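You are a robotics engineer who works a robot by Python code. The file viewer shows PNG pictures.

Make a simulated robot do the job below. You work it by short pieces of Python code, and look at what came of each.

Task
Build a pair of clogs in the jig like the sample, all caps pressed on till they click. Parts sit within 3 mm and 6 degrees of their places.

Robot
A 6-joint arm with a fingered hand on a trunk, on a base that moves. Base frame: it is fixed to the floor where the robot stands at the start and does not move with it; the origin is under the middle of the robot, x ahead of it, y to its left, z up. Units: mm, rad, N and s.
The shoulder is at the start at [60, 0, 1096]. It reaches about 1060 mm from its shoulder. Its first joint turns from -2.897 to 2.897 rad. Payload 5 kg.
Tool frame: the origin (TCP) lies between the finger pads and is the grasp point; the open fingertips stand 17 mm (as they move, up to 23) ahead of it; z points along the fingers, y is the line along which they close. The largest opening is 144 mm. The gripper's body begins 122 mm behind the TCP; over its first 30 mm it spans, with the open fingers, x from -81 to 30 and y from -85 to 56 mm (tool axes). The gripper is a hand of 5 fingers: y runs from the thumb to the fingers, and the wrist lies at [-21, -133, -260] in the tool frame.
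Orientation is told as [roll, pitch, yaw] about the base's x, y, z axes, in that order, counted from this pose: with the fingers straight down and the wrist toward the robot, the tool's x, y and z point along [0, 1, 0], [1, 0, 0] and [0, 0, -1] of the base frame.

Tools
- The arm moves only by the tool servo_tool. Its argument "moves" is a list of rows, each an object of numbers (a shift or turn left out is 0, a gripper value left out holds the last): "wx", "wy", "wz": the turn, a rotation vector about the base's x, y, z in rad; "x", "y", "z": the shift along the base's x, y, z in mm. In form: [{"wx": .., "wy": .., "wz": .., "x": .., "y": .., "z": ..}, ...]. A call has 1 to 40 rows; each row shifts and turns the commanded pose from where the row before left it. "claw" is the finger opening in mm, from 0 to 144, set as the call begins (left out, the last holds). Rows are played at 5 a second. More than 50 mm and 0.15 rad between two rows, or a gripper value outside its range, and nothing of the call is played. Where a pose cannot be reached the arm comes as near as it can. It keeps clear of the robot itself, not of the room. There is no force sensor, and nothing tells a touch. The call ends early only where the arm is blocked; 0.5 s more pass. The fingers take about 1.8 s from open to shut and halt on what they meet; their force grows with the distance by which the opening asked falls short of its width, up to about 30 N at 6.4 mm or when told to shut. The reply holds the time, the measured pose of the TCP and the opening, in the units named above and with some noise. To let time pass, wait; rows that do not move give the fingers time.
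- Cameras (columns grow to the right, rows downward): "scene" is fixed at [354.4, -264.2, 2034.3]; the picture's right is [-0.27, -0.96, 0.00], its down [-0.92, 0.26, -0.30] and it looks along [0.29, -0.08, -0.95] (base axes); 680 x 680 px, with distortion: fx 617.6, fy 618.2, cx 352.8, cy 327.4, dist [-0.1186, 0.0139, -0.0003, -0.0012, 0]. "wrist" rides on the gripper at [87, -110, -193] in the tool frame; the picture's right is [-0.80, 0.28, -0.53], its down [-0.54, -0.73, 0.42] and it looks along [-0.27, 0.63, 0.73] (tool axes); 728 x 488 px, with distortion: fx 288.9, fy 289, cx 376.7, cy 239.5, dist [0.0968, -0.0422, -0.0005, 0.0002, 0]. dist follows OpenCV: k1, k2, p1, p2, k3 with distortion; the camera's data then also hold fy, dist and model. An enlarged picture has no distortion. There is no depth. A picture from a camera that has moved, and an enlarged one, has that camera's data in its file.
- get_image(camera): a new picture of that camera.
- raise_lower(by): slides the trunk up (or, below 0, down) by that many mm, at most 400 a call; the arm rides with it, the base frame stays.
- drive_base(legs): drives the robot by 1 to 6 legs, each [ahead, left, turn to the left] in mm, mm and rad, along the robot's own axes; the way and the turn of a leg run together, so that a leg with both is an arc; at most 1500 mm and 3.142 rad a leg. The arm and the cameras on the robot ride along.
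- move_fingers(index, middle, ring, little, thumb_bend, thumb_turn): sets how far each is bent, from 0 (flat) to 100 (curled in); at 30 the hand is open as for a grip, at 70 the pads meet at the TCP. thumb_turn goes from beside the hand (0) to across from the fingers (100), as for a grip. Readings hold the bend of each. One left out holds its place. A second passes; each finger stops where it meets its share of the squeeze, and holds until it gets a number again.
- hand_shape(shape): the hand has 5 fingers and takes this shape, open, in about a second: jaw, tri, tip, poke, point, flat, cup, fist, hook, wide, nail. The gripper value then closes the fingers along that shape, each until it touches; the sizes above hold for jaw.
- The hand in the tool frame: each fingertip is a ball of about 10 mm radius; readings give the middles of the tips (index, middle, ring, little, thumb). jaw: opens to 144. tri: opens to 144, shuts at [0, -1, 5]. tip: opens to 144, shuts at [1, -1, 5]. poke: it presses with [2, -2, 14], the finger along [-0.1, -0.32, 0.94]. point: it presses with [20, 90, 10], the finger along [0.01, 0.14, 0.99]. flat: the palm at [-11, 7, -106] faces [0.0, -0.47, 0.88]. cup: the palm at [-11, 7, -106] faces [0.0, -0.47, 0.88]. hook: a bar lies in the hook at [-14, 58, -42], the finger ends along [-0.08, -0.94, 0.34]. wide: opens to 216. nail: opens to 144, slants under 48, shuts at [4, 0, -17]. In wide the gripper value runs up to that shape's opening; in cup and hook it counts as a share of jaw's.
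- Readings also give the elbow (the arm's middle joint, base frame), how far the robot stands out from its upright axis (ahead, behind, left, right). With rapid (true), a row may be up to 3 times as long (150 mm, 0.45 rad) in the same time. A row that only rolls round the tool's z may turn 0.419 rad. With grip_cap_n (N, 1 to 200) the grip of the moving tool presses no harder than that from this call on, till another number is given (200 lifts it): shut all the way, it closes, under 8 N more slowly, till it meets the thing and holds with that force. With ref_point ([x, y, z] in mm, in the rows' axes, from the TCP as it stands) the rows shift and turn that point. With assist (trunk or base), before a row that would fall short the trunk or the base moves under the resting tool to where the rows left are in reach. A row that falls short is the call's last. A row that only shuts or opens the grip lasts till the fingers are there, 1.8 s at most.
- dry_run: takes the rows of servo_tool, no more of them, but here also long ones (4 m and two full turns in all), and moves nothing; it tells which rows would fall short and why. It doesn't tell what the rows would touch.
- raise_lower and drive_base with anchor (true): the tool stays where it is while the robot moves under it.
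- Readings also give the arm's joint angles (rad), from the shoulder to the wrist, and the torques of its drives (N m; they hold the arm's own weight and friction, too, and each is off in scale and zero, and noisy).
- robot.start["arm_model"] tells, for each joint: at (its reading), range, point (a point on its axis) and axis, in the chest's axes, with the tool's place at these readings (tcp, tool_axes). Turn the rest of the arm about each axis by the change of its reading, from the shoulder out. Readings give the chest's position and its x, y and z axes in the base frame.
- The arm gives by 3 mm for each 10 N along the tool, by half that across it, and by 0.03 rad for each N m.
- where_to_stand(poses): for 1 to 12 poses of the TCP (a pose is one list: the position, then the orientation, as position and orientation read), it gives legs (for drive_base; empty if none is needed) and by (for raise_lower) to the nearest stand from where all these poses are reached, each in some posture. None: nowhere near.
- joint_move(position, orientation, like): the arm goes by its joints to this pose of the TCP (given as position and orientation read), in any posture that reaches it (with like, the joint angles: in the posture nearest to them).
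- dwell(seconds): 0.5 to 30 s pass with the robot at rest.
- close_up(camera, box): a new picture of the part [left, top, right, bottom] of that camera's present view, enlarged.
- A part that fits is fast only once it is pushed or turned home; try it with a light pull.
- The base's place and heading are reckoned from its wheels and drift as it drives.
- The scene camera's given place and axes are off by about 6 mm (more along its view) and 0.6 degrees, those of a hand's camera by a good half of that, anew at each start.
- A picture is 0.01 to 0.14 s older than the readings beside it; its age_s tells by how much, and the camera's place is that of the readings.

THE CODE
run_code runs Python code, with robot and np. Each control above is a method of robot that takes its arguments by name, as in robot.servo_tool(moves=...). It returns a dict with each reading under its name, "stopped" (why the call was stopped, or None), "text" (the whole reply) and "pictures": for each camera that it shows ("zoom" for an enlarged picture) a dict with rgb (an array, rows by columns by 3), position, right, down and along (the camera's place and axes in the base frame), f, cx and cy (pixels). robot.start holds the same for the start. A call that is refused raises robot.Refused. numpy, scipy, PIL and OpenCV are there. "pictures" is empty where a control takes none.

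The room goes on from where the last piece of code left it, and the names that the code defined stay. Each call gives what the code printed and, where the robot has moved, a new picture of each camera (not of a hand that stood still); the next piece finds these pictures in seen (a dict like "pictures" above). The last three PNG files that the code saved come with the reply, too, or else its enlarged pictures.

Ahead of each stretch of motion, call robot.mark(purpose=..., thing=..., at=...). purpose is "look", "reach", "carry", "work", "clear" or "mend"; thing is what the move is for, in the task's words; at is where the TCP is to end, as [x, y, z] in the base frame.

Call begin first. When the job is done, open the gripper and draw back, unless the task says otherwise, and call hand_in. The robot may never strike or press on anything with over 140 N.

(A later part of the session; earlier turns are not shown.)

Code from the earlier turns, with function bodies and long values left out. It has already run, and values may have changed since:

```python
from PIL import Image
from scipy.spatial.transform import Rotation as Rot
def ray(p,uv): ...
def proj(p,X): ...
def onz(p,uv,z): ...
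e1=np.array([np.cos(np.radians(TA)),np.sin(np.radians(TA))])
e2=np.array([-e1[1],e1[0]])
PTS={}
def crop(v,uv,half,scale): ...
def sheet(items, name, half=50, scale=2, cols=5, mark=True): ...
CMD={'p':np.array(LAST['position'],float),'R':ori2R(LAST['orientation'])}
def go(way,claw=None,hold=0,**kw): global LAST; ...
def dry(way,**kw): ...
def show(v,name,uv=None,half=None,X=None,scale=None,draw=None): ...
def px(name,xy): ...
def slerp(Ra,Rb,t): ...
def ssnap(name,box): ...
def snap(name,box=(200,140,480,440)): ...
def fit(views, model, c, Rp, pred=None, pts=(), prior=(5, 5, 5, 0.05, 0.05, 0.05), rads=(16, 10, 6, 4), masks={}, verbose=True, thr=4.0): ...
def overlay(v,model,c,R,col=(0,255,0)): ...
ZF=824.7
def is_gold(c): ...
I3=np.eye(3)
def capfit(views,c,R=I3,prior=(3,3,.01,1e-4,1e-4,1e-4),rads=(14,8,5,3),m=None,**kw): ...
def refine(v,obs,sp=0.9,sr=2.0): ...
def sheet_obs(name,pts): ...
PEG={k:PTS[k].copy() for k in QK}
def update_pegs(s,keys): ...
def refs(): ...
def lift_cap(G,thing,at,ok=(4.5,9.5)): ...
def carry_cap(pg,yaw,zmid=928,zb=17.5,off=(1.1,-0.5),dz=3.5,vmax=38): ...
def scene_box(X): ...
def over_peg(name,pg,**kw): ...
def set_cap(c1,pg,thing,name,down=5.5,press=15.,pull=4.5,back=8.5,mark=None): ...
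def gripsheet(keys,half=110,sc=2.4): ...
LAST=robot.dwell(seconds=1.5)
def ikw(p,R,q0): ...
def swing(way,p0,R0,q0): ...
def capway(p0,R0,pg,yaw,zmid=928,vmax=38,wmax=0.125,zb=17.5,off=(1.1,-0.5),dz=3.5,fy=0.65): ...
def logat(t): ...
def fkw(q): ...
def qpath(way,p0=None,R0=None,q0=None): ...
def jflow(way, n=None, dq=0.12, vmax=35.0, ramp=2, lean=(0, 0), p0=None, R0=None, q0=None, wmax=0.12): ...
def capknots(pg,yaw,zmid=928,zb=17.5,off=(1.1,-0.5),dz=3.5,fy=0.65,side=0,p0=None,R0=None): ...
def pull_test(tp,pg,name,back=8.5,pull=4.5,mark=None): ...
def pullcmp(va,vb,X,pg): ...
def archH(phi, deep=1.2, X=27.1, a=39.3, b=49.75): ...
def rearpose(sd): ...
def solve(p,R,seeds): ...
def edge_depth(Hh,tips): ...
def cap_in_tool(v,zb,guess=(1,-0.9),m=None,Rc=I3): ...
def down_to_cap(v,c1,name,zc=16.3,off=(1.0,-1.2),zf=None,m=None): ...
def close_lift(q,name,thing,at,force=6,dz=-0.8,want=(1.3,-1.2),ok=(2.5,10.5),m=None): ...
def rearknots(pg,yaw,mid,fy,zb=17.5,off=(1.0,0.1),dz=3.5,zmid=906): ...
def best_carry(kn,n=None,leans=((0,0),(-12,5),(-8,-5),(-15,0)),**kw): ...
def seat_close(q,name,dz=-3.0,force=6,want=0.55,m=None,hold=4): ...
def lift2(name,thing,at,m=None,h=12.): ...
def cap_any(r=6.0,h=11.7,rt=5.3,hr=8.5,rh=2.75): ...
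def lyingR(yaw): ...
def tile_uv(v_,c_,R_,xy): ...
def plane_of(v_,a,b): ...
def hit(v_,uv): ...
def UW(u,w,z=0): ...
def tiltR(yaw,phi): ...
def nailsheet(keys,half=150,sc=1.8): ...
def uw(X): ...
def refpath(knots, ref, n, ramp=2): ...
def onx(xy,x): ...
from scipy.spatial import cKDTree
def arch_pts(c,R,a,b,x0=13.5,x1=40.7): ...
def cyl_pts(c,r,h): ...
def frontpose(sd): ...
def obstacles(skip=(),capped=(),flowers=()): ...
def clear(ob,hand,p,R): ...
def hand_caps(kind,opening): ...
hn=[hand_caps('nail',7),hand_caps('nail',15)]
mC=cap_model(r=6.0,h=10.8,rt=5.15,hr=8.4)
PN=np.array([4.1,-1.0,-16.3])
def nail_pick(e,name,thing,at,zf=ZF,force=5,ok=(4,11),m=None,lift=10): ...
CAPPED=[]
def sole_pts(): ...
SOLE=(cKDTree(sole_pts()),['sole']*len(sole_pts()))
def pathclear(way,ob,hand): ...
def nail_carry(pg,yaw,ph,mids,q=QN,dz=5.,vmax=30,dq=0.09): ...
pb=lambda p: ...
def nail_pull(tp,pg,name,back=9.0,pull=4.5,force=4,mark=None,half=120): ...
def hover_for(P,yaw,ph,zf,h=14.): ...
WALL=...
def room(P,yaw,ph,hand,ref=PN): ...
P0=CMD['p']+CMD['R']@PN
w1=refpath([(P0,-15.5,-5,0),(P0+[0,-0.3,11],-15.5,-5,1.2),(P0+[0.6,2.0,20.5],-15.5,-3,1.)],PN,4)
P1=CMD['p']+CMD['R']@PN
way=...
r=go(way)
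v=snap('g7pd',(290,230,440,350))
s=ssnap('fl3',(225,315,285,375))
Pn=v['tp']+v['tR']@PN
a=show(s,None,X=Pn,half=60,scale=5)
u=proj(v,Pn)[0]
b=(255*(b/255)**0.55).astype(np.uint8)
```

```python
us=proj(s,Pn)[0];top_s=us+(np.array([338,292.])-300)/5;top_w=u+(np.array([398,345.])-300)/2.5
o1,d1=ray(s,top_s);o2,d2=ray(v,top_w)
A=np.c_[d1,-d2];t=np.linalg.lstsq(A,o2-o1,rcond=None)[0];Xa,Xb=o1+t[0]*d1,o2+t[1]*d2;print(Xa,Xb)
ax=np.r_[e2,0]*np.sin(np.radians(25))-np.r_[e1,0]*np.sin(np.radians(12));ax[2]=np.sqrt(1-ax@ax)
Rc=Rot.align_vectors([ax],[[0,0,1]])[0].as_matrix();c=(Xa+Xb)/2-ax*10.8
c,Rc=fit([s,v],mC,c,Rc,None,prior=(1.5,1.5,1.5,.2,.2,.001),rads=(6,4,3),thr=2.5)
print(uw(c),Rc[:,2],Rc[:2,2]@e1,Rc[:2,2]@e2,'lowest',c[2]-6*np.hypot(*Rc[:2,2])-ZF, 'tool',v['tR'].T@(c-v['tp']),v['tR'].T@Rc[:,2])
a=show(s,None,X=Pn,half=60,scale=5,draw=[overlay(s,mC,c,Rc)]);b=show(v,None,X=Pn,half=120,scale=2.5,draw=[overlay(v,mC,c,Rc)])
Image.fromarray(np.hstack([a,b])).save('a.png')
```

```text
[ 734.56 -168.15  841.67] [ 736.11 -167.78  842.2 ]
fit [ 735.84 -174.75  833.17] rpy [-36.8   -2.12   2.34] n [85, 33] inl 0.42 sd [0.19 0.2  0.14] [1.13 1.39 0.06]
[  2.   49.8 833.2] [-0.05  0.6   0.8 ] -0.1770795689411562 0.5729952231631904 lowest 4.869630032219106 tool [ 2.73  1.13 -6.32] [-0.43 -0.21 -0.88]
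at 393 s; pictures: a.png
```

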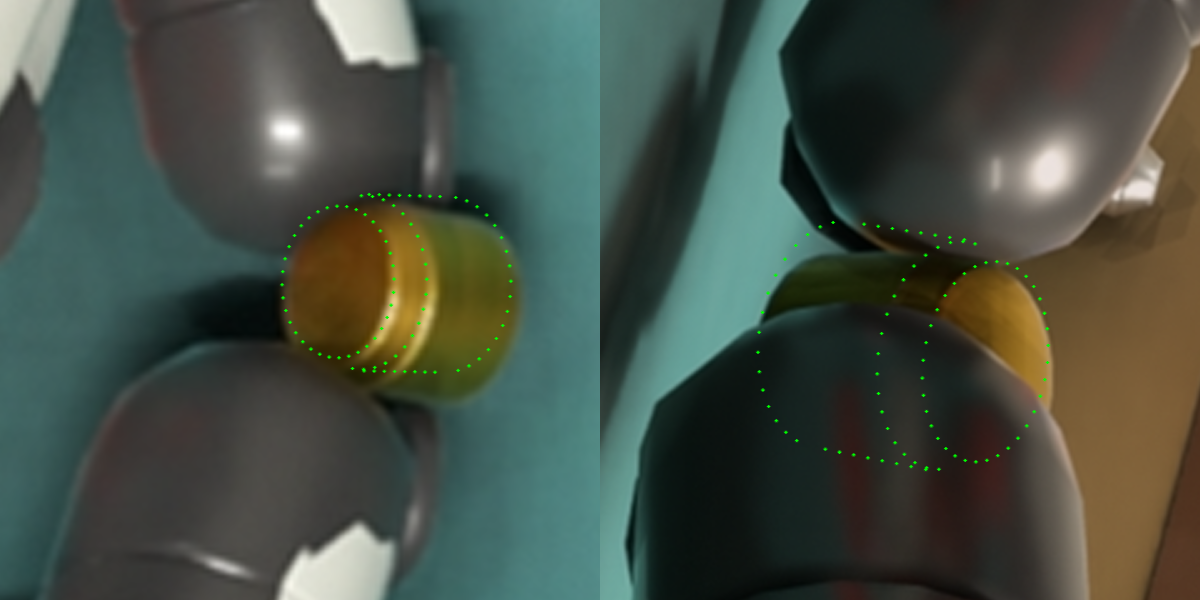

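```python
P1=CMD['p']+CMD['R']@PN
way=refpath([(P1,-15,61,0),(UW(0,60,ZF+14.0),-22,38,1.),(UW(0,60,ZF+12.2),-30,20,0.9)],PN,8)
print([round(float(((hn[0][0]@w[1].T+w[0])[:,2]-hn[0][1]).min()-ZF),1) for w in way])
r=go(way);print(r['fingertips'][0],r['fingertips'][4])
v=snap('g7pe',(290,230,440,350));s=ssnap('fl4',(225,315,285,375));Pn=v['tp']+v['tR']@PN
a=show(s,None,X=Pn,half=60,scale=5)
u=proj(v,Pn)[0];b=crop(v,u,120,2.5).astype(float);b=(255*(b/255)**0.55).astype(np.uint8)
Image.fromarray(np.hstack([a,b])).save('a.png')
```

```text
[2.9, 3.2, 3.6, 3.8, 3.6, 3.1, 2.4, 2.0]
t 394.6 cmd [ 732.7 -173.   823. ] meas-cmd [0.7 0.9 0.1] [-2. -1. -6.] open 4.9 stop None tq [-1.41, -27.48, 0.5, -8.39, -2.54, 0.2, 0.16]
[5.6, 12.2, -14.6] [4.1, -14.8, -17.6]
at 395 s; pictures: scene, wrist, a.png
```

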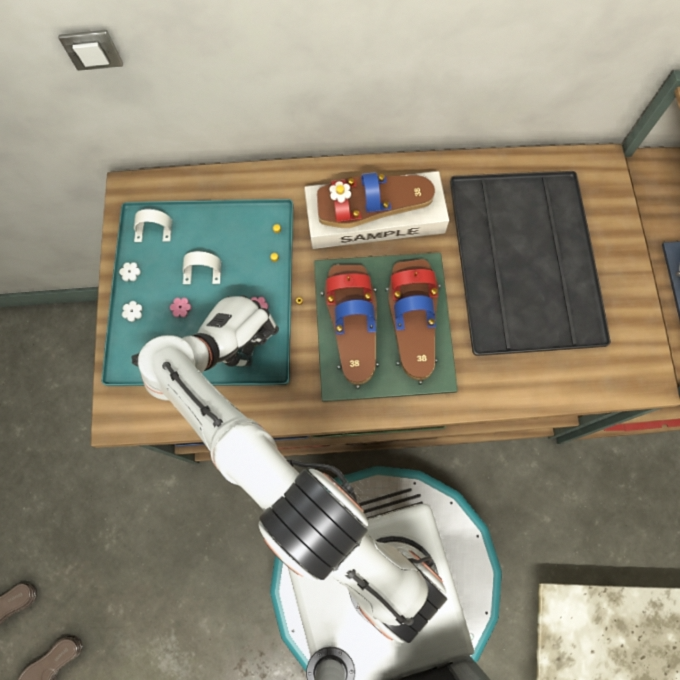

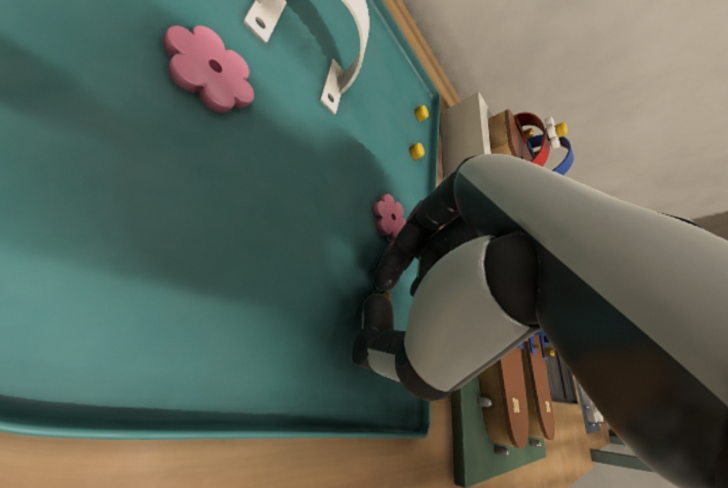

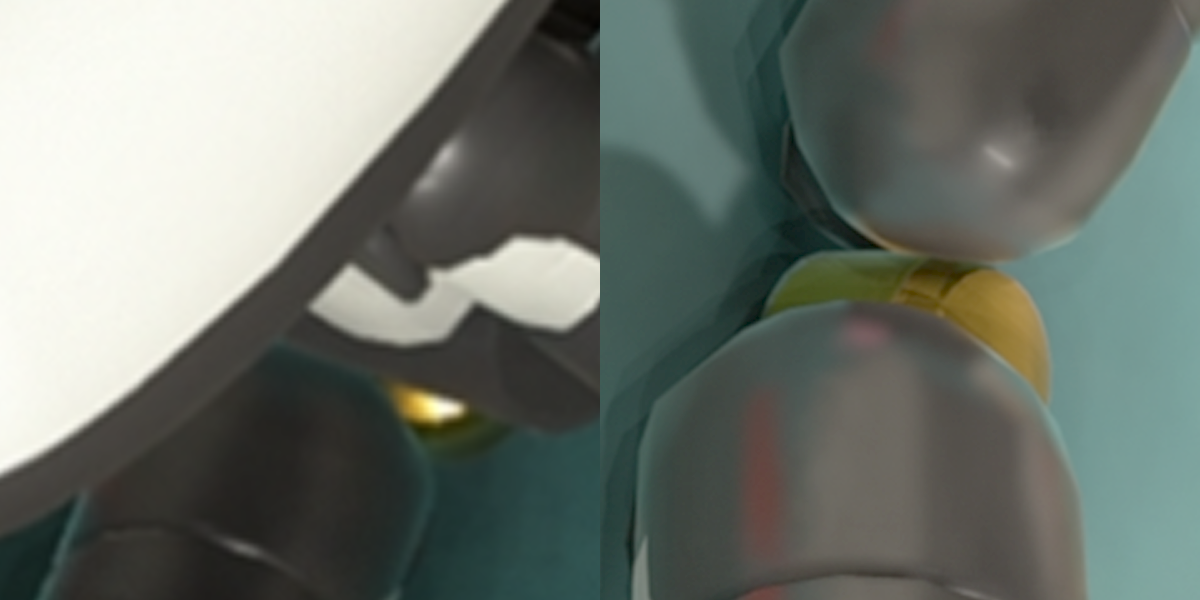

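```python
go([(CMD['p']+[0,0,-1.3],None,1.5)])
r=go([],claw=22,hold=2)
v=snap('g7pf',(290,230,440,350))
cg=v['tp']+v['tR']@[2.7,-0.5,-6.3];cg[2]=ZF
c7,_=capfit([v],cg,rads=(20,14,8,5,3))
show(v,'a',X=c7+[0,0,6],half=130,draw=[overlay(v,mC,c7,I3)])
for k in ('qR_rl','qL_rr'):
    ob=obstacles(skip=(k,),capped=CAPPED+(['qR_rl'] if k=='qL_rr' else []));res=[]
    for yaw in range(-112,-88,2):
        for ph in (0,-3,-6,-9,-12):
            R=tiltR(yaw,ph);tp=PEG[k]+[0,0,-8.5+10]-R@PN
            a_,b_=clear(ob,hn[0],tp,R),clear(ob,hn[1],tp,R);res.append((min(a_[0],b_[0]),yaw,ph,a_,b_,clear(SOLE,hn[0],tp,R)))
    for ph in (0,-3,-6,-9,-12): print(k,max([x for x in res if x[2]==ph]))
```

```text
t 394.8 cmd [ 732.7 -173.   821.7] meas-cmd [0.6 1.1 1.2] [-2. -1. -4.] open 4.9 stop None tq [-3.12, -27.43, 0.32, -7.34, -2.1, -0.08, 0.16]
t 396.5 cmd [ 732.7 -173.   821.7] meas-cmd [-1.7  1.2 -0.6] [-4. -0. -4.] open 27.4 stop None tq [-1.39, -27.68, -0.24, -7.66, -2.45, 0.18, 0.29]
fit [ 735.42 -171.57  824.7 ] rpy [-0.  0. -0.] n [53] inl 0.75 sd [0.08 0.12 0.01] [0.01 0.01 0.01]
qR_rl (1.2, -104, 0, (1.5, 'iPIP', 'blueR'), (1.2, 'tIP', 'blueL'), (2.3, 'idist', 'sole'))
qR_rl (1.5, -104, -3, (2.0, 'tIP', 'blueL'), (1.5, 'tIP', 'blueL'), (2.3, 'idist', 'sole'))
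qR_rl (2.2, -102, -6, (2.5, 'iPIP', 'blueR'), (2.2, 'tprox', 'qL_rr'), (2.4, 'idist', 'sole'))
qR_rl (2.2, -102, -9, (4.0, 'iPIP', 'blueR'), (2.2, 'tprox', 'qL_rr'), (2.4, 'idist', 'sole'))
qR_rl (2.5, -100, -12, (3.4, 'iPIP', 'blueR'), (2.5, 'tprox', 'qL_rr'), (2.5, 'idist', 'sole'))
qL_rr (-0.7, -102, 0, (-0.5, 'iPIP', 'blueR'), (-0.7, 'imid', 'qR_rl'), (3.0, 'tdist', 'sole'))
qL_rr (-0.5, -100, -3, (-0.2, 'iPIP', 'blueR'), (-0.5, 'iprox', 'blueR'), (3.0, 'tdist', 'sole'))
qL_rr (-0.3, -108, -6, (0.8, 'tprox', 'blueL'), (-0.3, 'iDIP', 'qR_rl'), (2.8, 'tdist', 'sole'))
qL_rr (0.0, -110, -9, (0.8, 'tprox', 'blueL'), (0.0, 'tprox', 'blueL'), (2.8, 'tdist', 'sole'))
qL_rr (0.3, -110, -12, (2.3, 'tprox', 'blueL'), (0.3, 'iDIP', 'qR_rl'), (2.7, 'tdist', 'sole'))
at 397 s; pictures: scene, wrist, a.png
```

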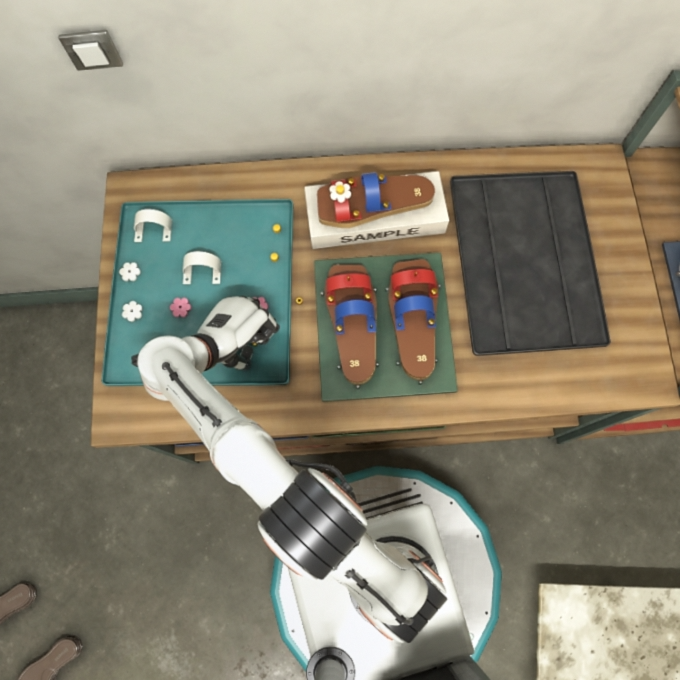

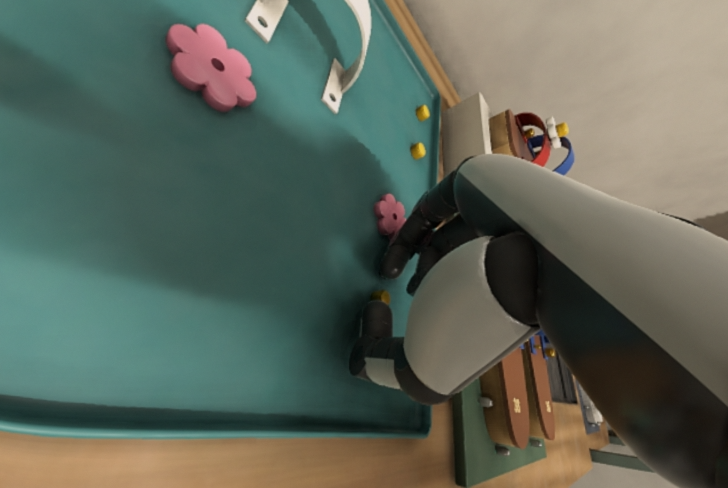

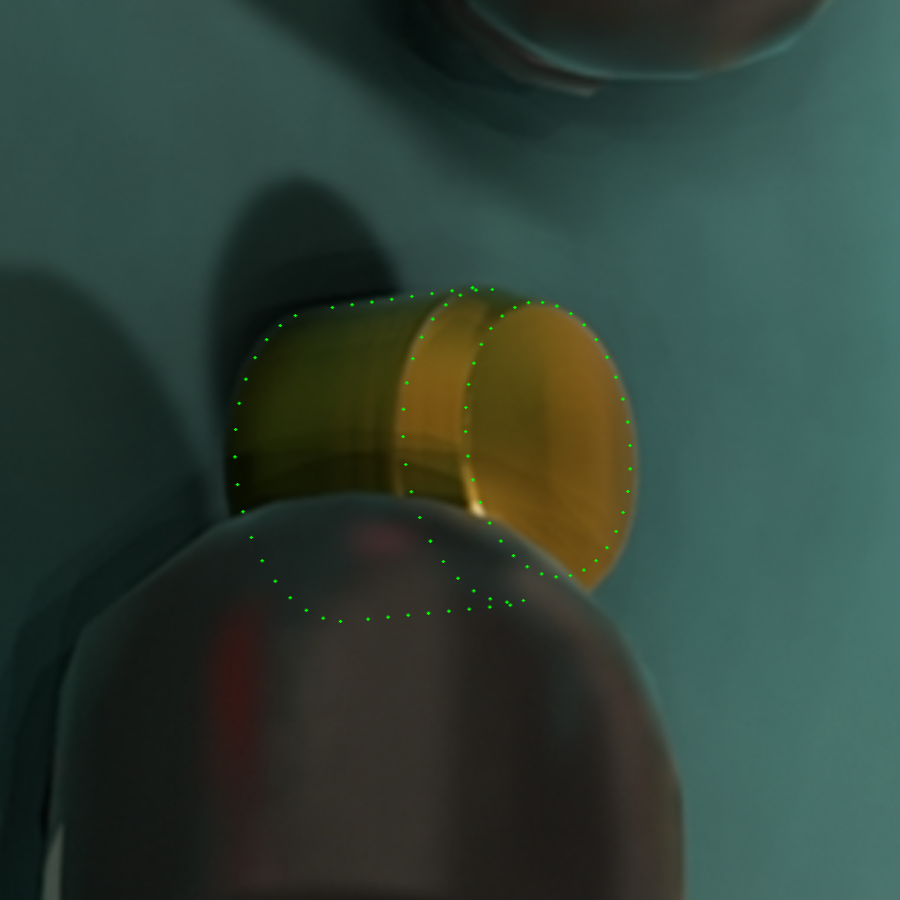

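```python
for k,cp in (('qL_rr',[]),('qR_rl',['qL_rr'])):
    ob=obstacles(skip=(k,),capped=CAPPED+cp);res=[]
    for yaw in range(-112,-88,2):
        for ph in (0,-3,-6,-9):
            R=tiltR(yaw,ph);tp=PEG[k]+[0,0,-8.5+10]-R@PN
            a_,b_=clear(ob,hn[0],tp,R),clear(ob,hn[1],tp,R);res.append((min(a_[0],b_[0]),yaw,ph,a_,b_))
    for ph in (0,-3,-6,-9): print(k,max([x for x in res if x[2]==ph]))
print(LAST['fingertips'],LAST['opening'])
for k in ('qL_rr','qR_rl'):
  ob=obstacles(skip=(k,),capped=CAPPED+(['qR_rl'] if k=='qL_rr' else []))
  for yaw in (-100,-102,-104,-106):
    R=tiltR(yaw,-6);print(k,yaw,[clear(ob,hn[0],PEG[k]+[0,0,-8.5+10+dz]-R@PN,R) for dz in (-1,6,14)])
```

```text
qL_rr (0.5, -104, 0, (0.6, 'iPIP', 'blueR'), (0.5, 'tprox', 'blueL'))
qL_rr (2.1, -104, -3, (2.1, 'iPIP', 'blueR'), (2.1, 'tprox', 'blueL'))
qL_rr (2.6, -104, -6, (3.5, 'iPIP', 'blueR'), (2.6, 'tprox', 'qL_rl'))
qL_rr (2.7, -102, -9, (2.8, 'iPIP', 'blueR'), (2.7, 'iDIP', 'blueR'))
qR_rl (-1.7, -110, 0, (1.2, 'tprox', 'qL_rr'), (-1.7, 'tprox', 'qL_rr'))
qR_rl (-1.7, -112, -3, (1.0, 'tIP', 'qL_rr'), (-1.7, 'tprox', 'blueL'))
qR_rl (-1.6, -112, -6, (0.5, 'tIP', 'qL_rr'), (-1.6, 'tprox', 'qL_rr'))
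qR_rl (-1.3, -96, -9, (-0.4, 'imid', 'blueR'), (-1.3, 'tprox', 'qL_rr'))
[[3.1, 23.8, -16.7], [-12.2, -4.2, -70.9], [-36.7, -8.8, -82.7], [-52.4, -10.8, -89.9], [2.8, -21.1, -17.6]] 27.4
qL_rr -100 [(-0.5, 'iPIP', 'blueR'), (0.7, 'iPIP', 'blueR'), (5.6, 'tprox', 'blueL')]
qL_rr -102 [(1.4, 'imid', 'qR_rl'), (2.1, 'iPIP', 'blueR'), (4.1, 'tprox', 'blueL')]
qL_rr -104 [(1.4, 'imid', 'qR_rl'), (3.4, 'tprox', 'blueL'), (2.7, 'tprox', 'blueL')]
qL_rr -106 [(1.6, 'imid', 'qR_rl'), (1.9, 'tprox', 'blueL'), (1.2, 'tprox', 'blueL')]
qR_rl -100 [(0.4, 'iPIP', 'blueR'), (2.0, 'imid', 'blueR'), (2.0, 'imid', 'blueR')]
qR_rl -102 [(2.5, 'iPIP', 'blueR'), (3.8, 'imid', 'blueR'), (3.7, 'imid', 'blueR')]
qR_rl -104 [(2.2, 'tIP', 'blueL'), (3.3, 'tIP', 'blueL'), (5.3, 'imid', 'blueR')]
qR_rl -106 [(1.1, 'tIP', 'blueL'), (2.8, 'tIP', 'blueL'), (5.7, 'tIP', 'blueL')]
at 397 s; pictures: none, as the robot has not moved
```

```python
pg=PEG['qR_rl'];YW,PH=-103,-6
P1=CMD['p']+CMD['R']@PN;Pc=np.r_[c7[:2],ZF]-[0,1.0,0]
robot.mark(purpose='reach',thing='gold cap',at=list(map(float,Pc+[0,0,10]-tiltR(YW,PH)@PN)))
way=refpath([(P1,-30,20,0),(P1+[0,-1,10],-34,17,0.5),(Pc+[0,0,26],-70,3,1.5),(Pc+[0,0,24.8],YW,PH,1.4)],PN,14)
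go(way,claw=21)
v=snap('g7u',(300,240,430,360))
c1,_=capfit([v],c7,rads=(20,14,8,5,3))
show(v,'a',X=c1+[0,0,6],half=130,draw=[overlay(v,mC,c1,I3)])
print(c1+[0,0,10]-(v['tp']+v['tR']@PN))
```

```text
t 399.8 cmd [ 732.9 -173.   832.9] meas-cmd [-0.5 -0.4 -0.7] [-2.  1.  3.] open 21.2 stop None tq [-1.73, -30.6, 0.23, -6.78, -2.1, 0.32, -0.13]
fit [ 733.82 -170.57  824.7 ] rpy [ 0.  0. -0.] n [32] inl 0.69 sd [0.11 0.12 0.01] [0.01 0.01 0.01]
[ -3.12   2.08 -14.13]
at 400 s; pictures: scene, wrist, a.png
```

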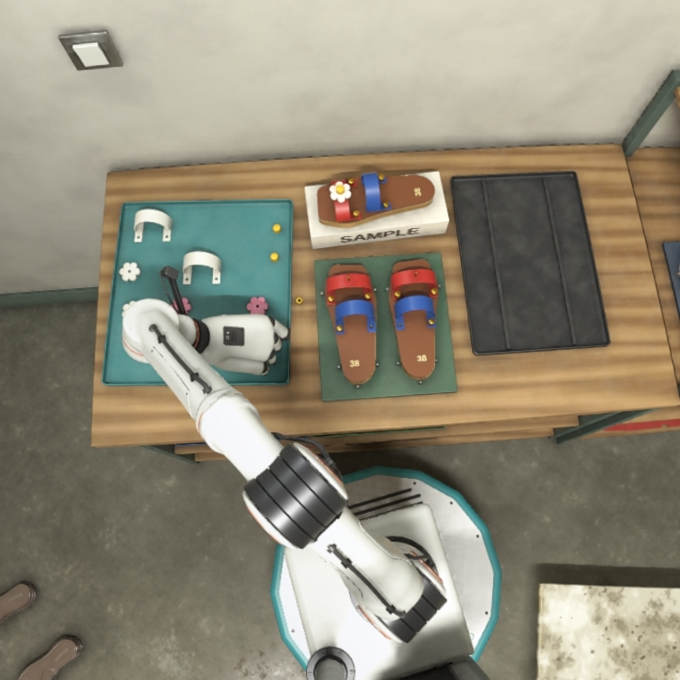

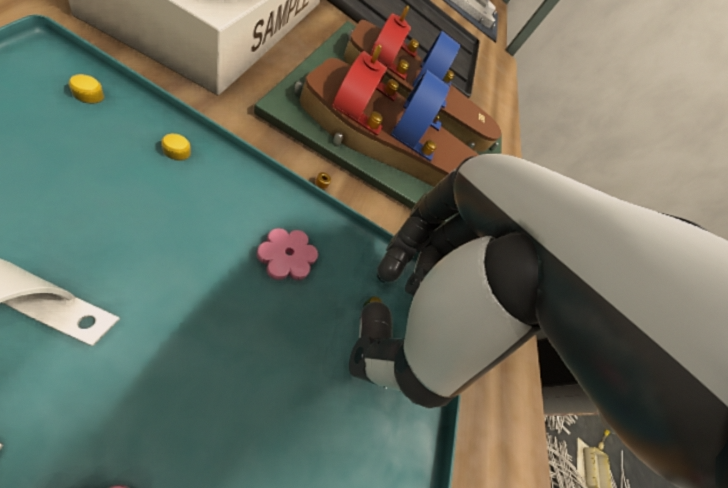

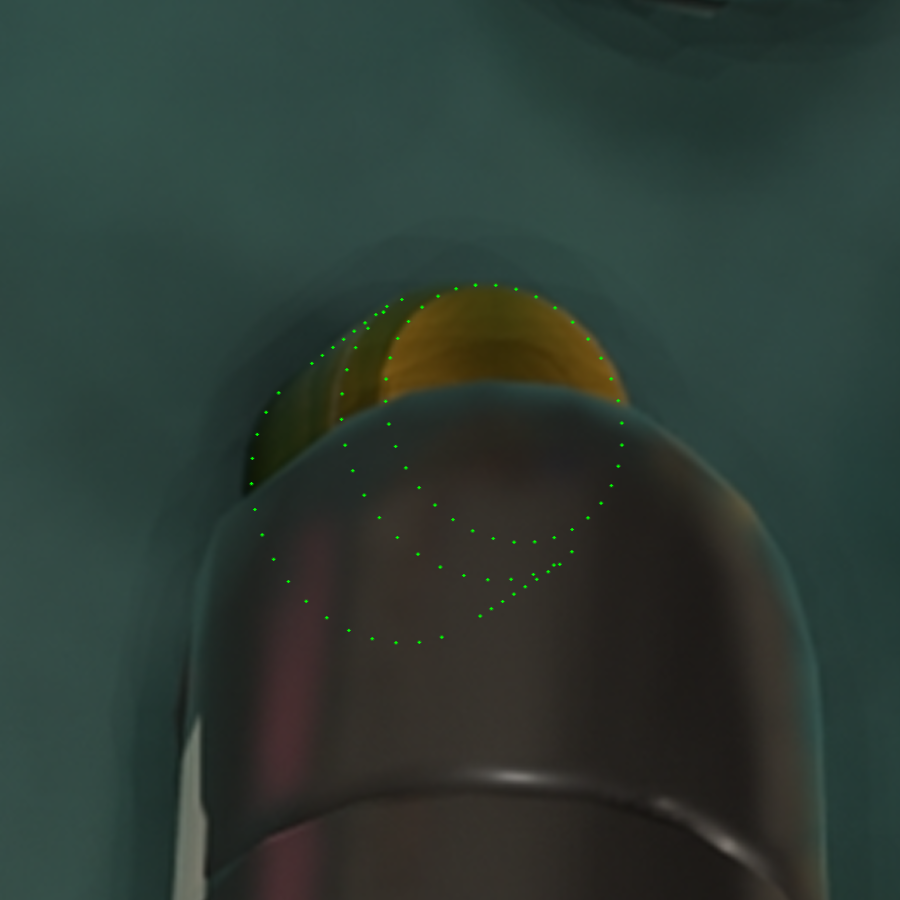

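```python
def nail_pick2(c1,v,name,thing,at,zf=ZF,force=5,ok=(4,11),m=None,lift=10,purpose='carry',off=(0,0),press=8.6):
    d=c1-(v['tp']+v['tR']@PN);G=CMD['p']+[d[0]+off[0],d[1]+off[1],0];G[2]=zf+press-(CMD['R']@PN)[2]
    r=go([(G+[0,0,10],None,5),(G+[0,0,3],None,3),(G,None,1.5)])
    r=go([],claw=0,grip_cap_n=force,hold=4);print(r['fingertips'][0],r['fingertips'][4]);assert ok[0]<r['opening']<ok[1]
    snap(name+'a',(310,250,440,350))
    robot.mark(purpose=purpose,thing=thing,at=list(map(float,at)))
    r=go([(CMD['p']+[0,0,lift],None,5)]);print(r['fingertips'][0],r['fingertips'][4])
    vb=snap(name+'b',(310,250,440,350));q=cap_in_tool(vb,-6.3,guess=(PN+CMD['R'].T@[0,0,-10])[:2],m=m);print('cap in tool',q.round(2))
    nailsheet([name+'a',name+'b']);return vb,q
vb,q=nail_pick2(c1,v,'g7q','gold cap for the right clog',pg+[0,0,-14])
print(PN+CMD['R'].T@[0,0,-10])
```

```text
t 401.5 cmd [ 729.8 -170.9  816.7] meas-cmd [-1.7  1.1  0. ] [-4.  1.  1.] open 21.5 stop None tq [-2.11, -28.72, 0.67, -6.84, -1.52, 0.31, 0.07]
t 402.8 cmd [ 729.8 -170.9  816.7] meas-cmd [-1.5  1.1 -0.5] [-4.  1.  1.] open 9.2 stop None tq [-1.22, -29.54, -0.35, -6.58, -1.64, 0.39, -0.11]
[5.2, 12.5, -15.0] [2.8, -16.3, -17.8]
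t 403.7 cmd [ 729.8 -170.9  826.7] meas-cmd [-0.3  0.4 -0.6] [-4.  2.  1.] open 6.7 stop None tq [-1.41, -29.43, 0.05, -7.1, -2.21, 0.39, 0.05]
[5.2, 12.5, -15.0] [2.8, -16.3, -17.8]
cap in tool [ 3.93 -1.5  -6.21]
[ 3.05 -1.   -6.35]
at 404 s; pictures: scene, wrist, cmp.png
```

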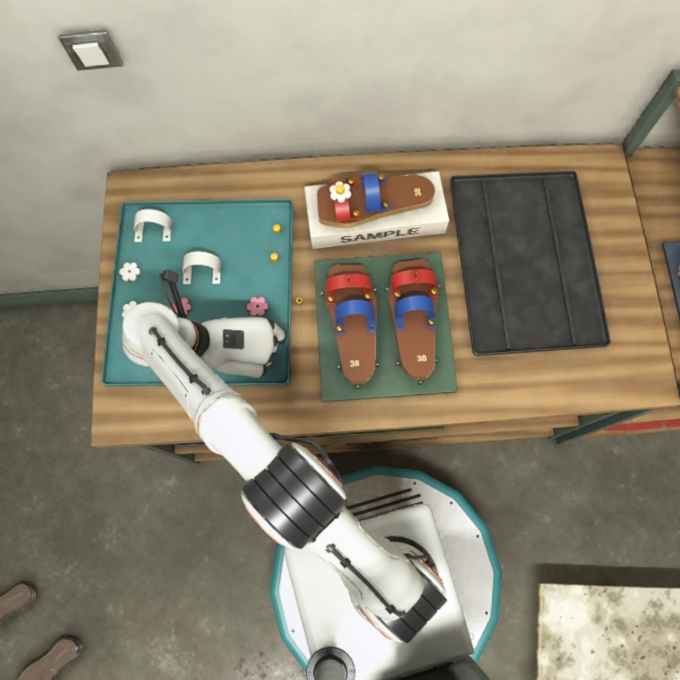

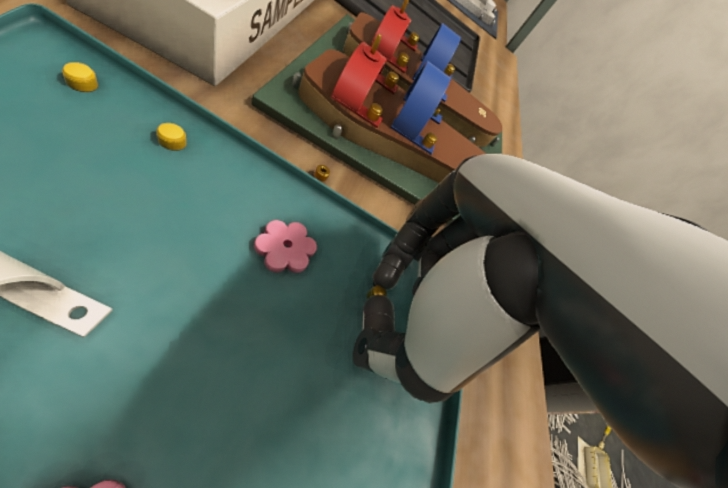

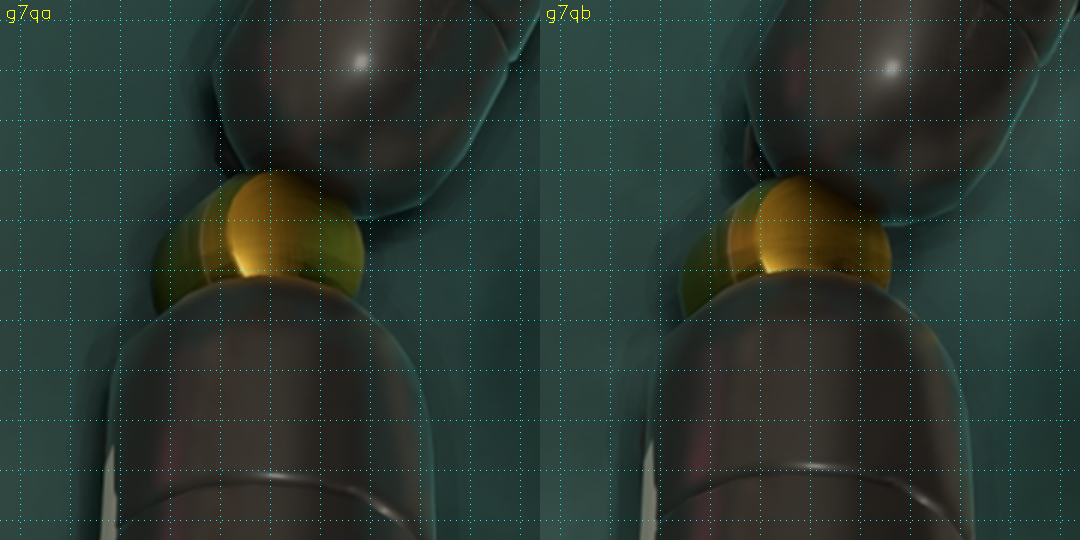

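```python
q=cap_in_tool(vb,-5.2,guess=(3.5,-0.5));print(q)
ob=obstacles(skip=('qR_rl',),capped=CAPPED)
tR=CMD['R'];tp=pg+[0,0,5]-tR@q+[0,-0.8,0];hl=-np.r_[e1,0];lf=np.r_[e2,0]
kn=[(np.array([712,-196,862.]),tR),(np.array([668,-290,888.]),tR),(np.array([656,-395,886.]),tR),(tp+hl*12+lf*10+[0,0,7],tR,22),(tp,tR,9)]
way=jflow(kn,dq=0.1,vmax=36);pc=pathclear(way,ob,hn[0]);print(len(way),pc,min(clear(WALL,hn[0],w[0],w[1]) for w in way));assert pc[0][0]>2
go(way)
v=snap('rl1',(130,150,440,470))
for k in PEG: PTS['c'+k]=PEG[k]
sheet([('rl1',k) for k in ('Rbi','Lbi','Rhi','Lhi','cqL_rr','Rtoe')],'s',half=40,scale=3,cols=3)
snap('rl1g',(310,250,440,350));nailsheet(['g7qb','rl1g'])
```

```text
[ 3.87  0.05 -5.16]
14 ((5.2, 'imid', 'blueR'), [88.9, 77.6, 64.5, 53.1, 40.6, 34.4, 32.7, 32.1, 31.3, 29.1, 20.0, 12.7, 8.3, 5.2]) (25.6, 'iDIP', 'wall')
t 407.5 cmd [ 677.4 -457.8  871.9] meas-cmd [-0.9 -0.9 -0.9] [-2.  1.  1.] open 0.0 stop None tq [-0.93, -22.74, 0.18, -8.39, -2.67, 0.08, 0.08]
at 408 s; pictures: scene, wrist, s.png, cmp.png
```

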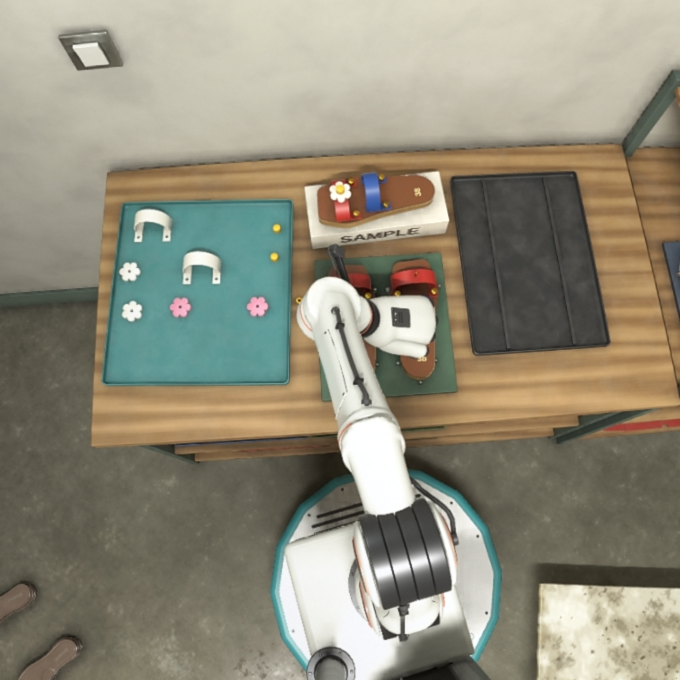

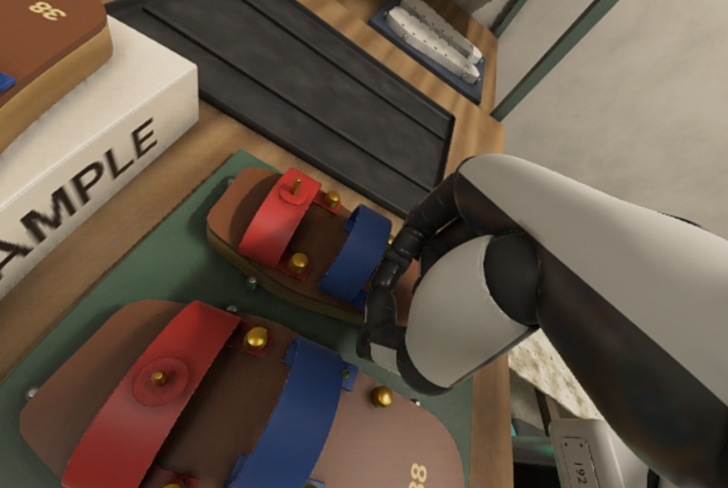

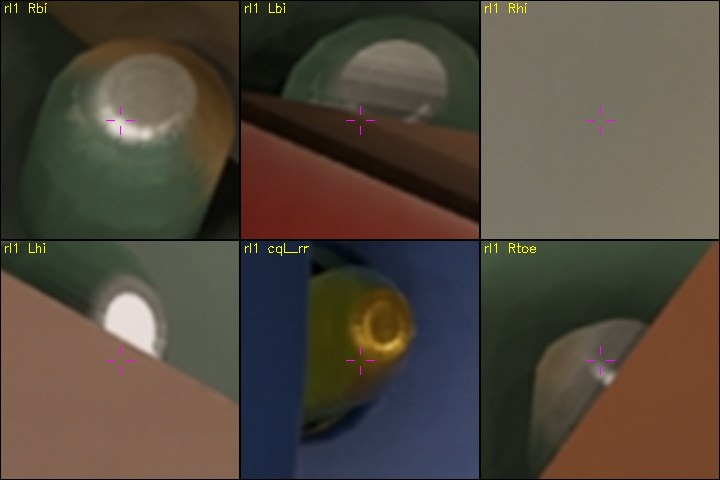

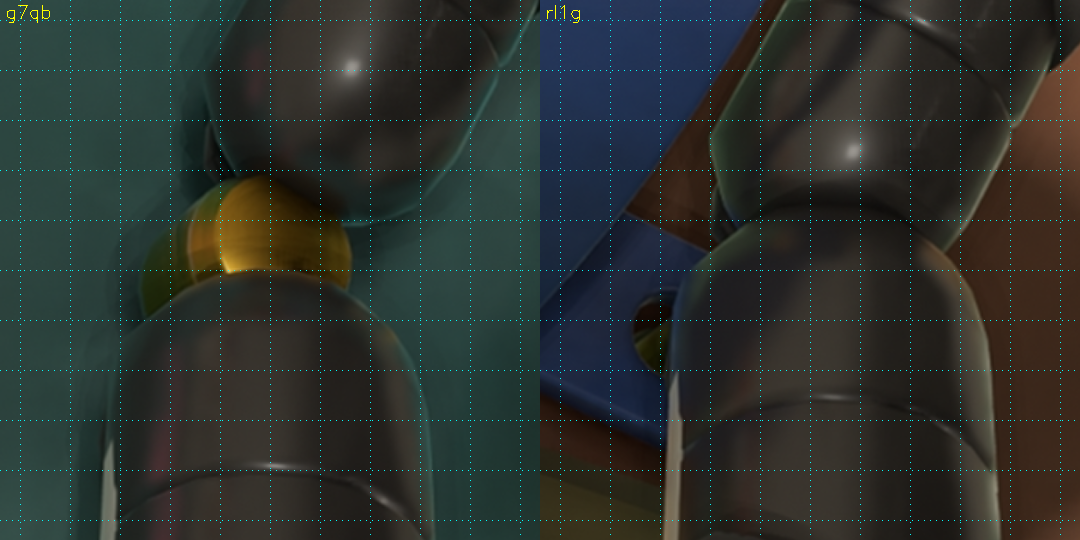

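```python
refine(v,sheet_obs('s',[(147,90),(394,78),(130,320),(382,324)]))
ZI=862.0
from numpy import array
pw=seen['wrist'] if 'seen' in globals() else None
# locate the cap in the mosaic
g=is_gold(v['rgb']) if callable(is_gold) else None
X0=np.r_[onz(v,proj(v,PEG['qL_rr']+[-22,6,-4])[0],ZI+6)[:2],ZI]
show(v,'a',X=X0+[0,0,6],half=260)
print(X0)
```

```text
view rl1 true-cmd [-0.27  0.4  -0.78] res 1.7
[ 669.74 -396.9   862.  ]
at 408 s; pictures: a.png
```

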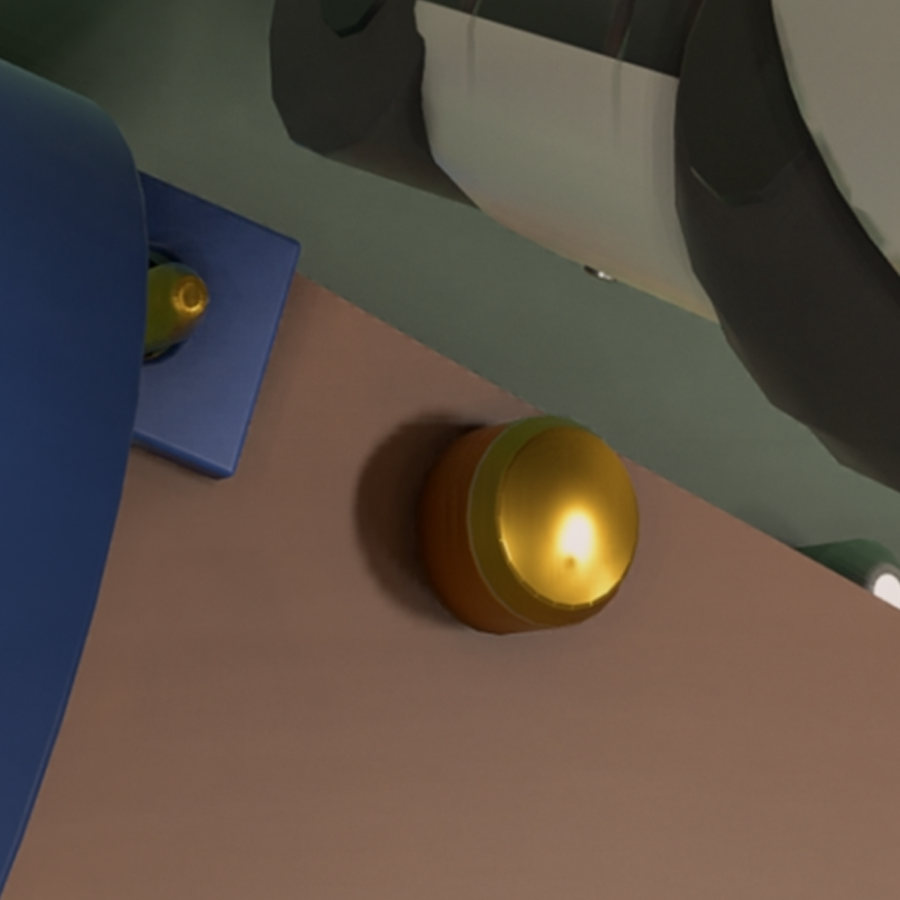

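```python
X0=np.r_[onz(v,px('a',(568,515)),ZI+10.8)[:2],ZI]
ci,_=capfit([v],X0,rads=(14,8,5,3))
show(v,'a',X=ci+[0,0,6],half=130,draw=[overlay(v,mC,ci,I3)])
ob=obstacles(capped=CAPPED)
for yaw in (-98,-101,-104,-107):
    R=tiltR(yaw,0);p=ci+[0,0,10]-R@PN;print(yaw,clear(ob,hn[0],p,R),clear(ob,hn[1],p,R))
ob2=obstacles(skip=('qR_rl',),capped=CAPPED)
for yaw in (-102,-104,-106):
  for ph in (0,-2,-4):
    R=tiltR(yaw,ph);print(yaw,ph,[clear(ob2,hn[0],PEG['qR_rl']+[0,0,-8.5+10+dz]-R@PN,R) for dz in (-1,6,14)])
```

```text
fit [ 663.25 -393.69  862.  ] rpy [-0. -0.  0.] n [57] inl 0.61 sd [0.08 0.06 0.01] [0.01 0.01 0.01]
-98 (18.4, 'tIP', 'qL_rl') (16.3, 'iDIP', 'qR_rl')
-101 (16.2, 'tIP', 'qL_rl') (14.8, 'tIP', 'qL_rl')
-104 (14.2, 'tIP', 'qL_rl') (12.3, 'tIP', 'qL_rl')
-107 (12.5, 'tIP', 'qL_rl') (10.1, 'tIP', 'qL_rl')
-102 0 [(-0.3, 'iPIP', 'blueR'), (1.2, 'imid', 'blueR'), (1.6, 'imid', 'blueR')]
-102 -2 [(0.6, 'iPIP', 'blueR'), (2.1, 'imid', 'blueR'), (2.3, 'imid', 'blueR')]
-102 -4 [(1.5, 'iPIP', 'blueR'), (3.0, 'imid', 'blueR'), (3.0, 'imid', 'blueR')]
-104 0 [(1.3, 'iPIP', 'blueR'), (2.8, 'tIP', 'blueL'), (3.3, 'imid', 'blueR')]
-104 -2 [(1.8, 'tIP', 'blueL'), (2.9, 'tIP', 'blueL'), (4.1, 'imid', 'blueR')]
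-104 -4 [(2.1, 'tIP', 'blueL'), (3.1, 'tIP', 'blueL'), (4.7, 'imid', 'blueR')]
-106 0 [(0.4, 'tIP', 'blueL'), (2.4, 'tIP', 'blueL'), (5.1, 'imid', 'blueR')]
-106 -2 [(0.7, 'tIP', 'blueL'), (2.5, 'tIP', 'blueL'), (5.4, 'tIP', 'blueL')]
-106 -4 [(0.9, 'tIP', 'blueL'), (2.6, 'tIP', 'blueL'), (5.5, 'tIP', 'blueL')]
at 408 s; pictures: a.png
```

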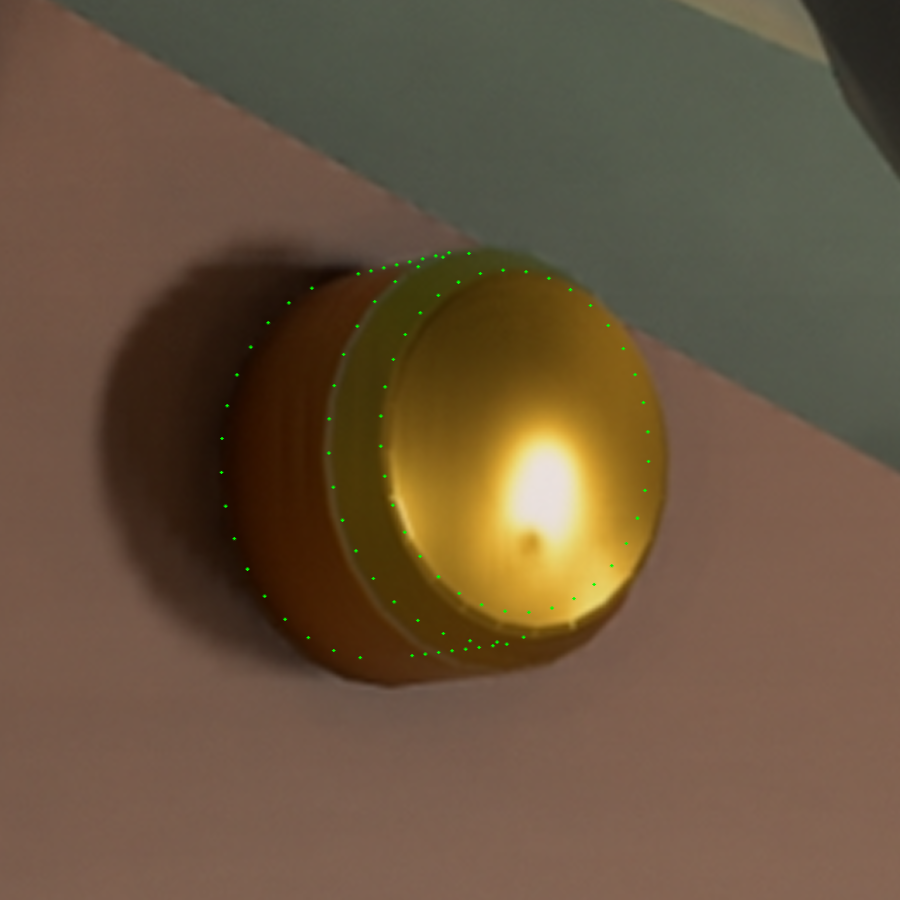

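```python
ci=ci+[-0.2,0.3,0];Rg=tiltR(-104,0)
hov=ci+[0,-0.6,25.5]-Rg@PN
robot.mark(purpose='mend',thing='gold cap that slipped onto the left insole',at=list(map(float,hov-[0,0,15.5])))
p0=CMD['p'];way=jflow([(p0+hl*10+lf*14+[0,0,4],slerp(CMD['R'],Rg,0.2),14),(hov-lf*14+[0,0,3.5],Rg,20),(hov,Rg,12)],dq=0.1,vmax=25)
print(len(way),pathclear(way,ob,hn[1]))
capob=(cKDTree(cyl_pts(ci,6.3,11.8)),['cap']*9999);print([clear(capob,hn[1],w[0],w[1])[0] for w in way])
go(way,claw=21)
v=snap('g7v',(130,150,440,470))
c1,_=capfit([v],ci,rads=(20,14,8,5,3))
sheet([('g7v',k) for k in ('Rbi','Lbi','Ltoe','Lbo','cqR_rl','Rtoe')],'s',half=40,scale=3,cols=3)
show(v,'a',X=c1+[0,0,6],half=130,draw=[overlay(v,mC,c1,I3)])
print(c1+[0,0,10]-(v['tp']+v['tR']@PN))
```

```text
6 ((6.3, 'tIP', 'blueL'), [6.3, 12.8, 18.8, 20.4, 18.4, 16.7])
[17.8, 15.6, 11.1, 8.2, 7.5, 8.3]
t 409.0 cmd [ 658.8 -394.   871.2] meas-cmd [-1.4  0.8 -0.8] [-3. -1.  0.] open 21.7 stop None tq [-0.56, -22.88, -0.11, -7.45, -2.39, 0.15, 0.03]
fit [ 663.18 -395.55  862.  ] rpy [-0.  0. -0.] n [44] inl 0.84 sd [0.09 0.09 0.01] [0.01 0.01 0.01]
[  0.73  -0.15 -15.12]
at 409 s; pictures: scene, wrist, s.png, a.png
```

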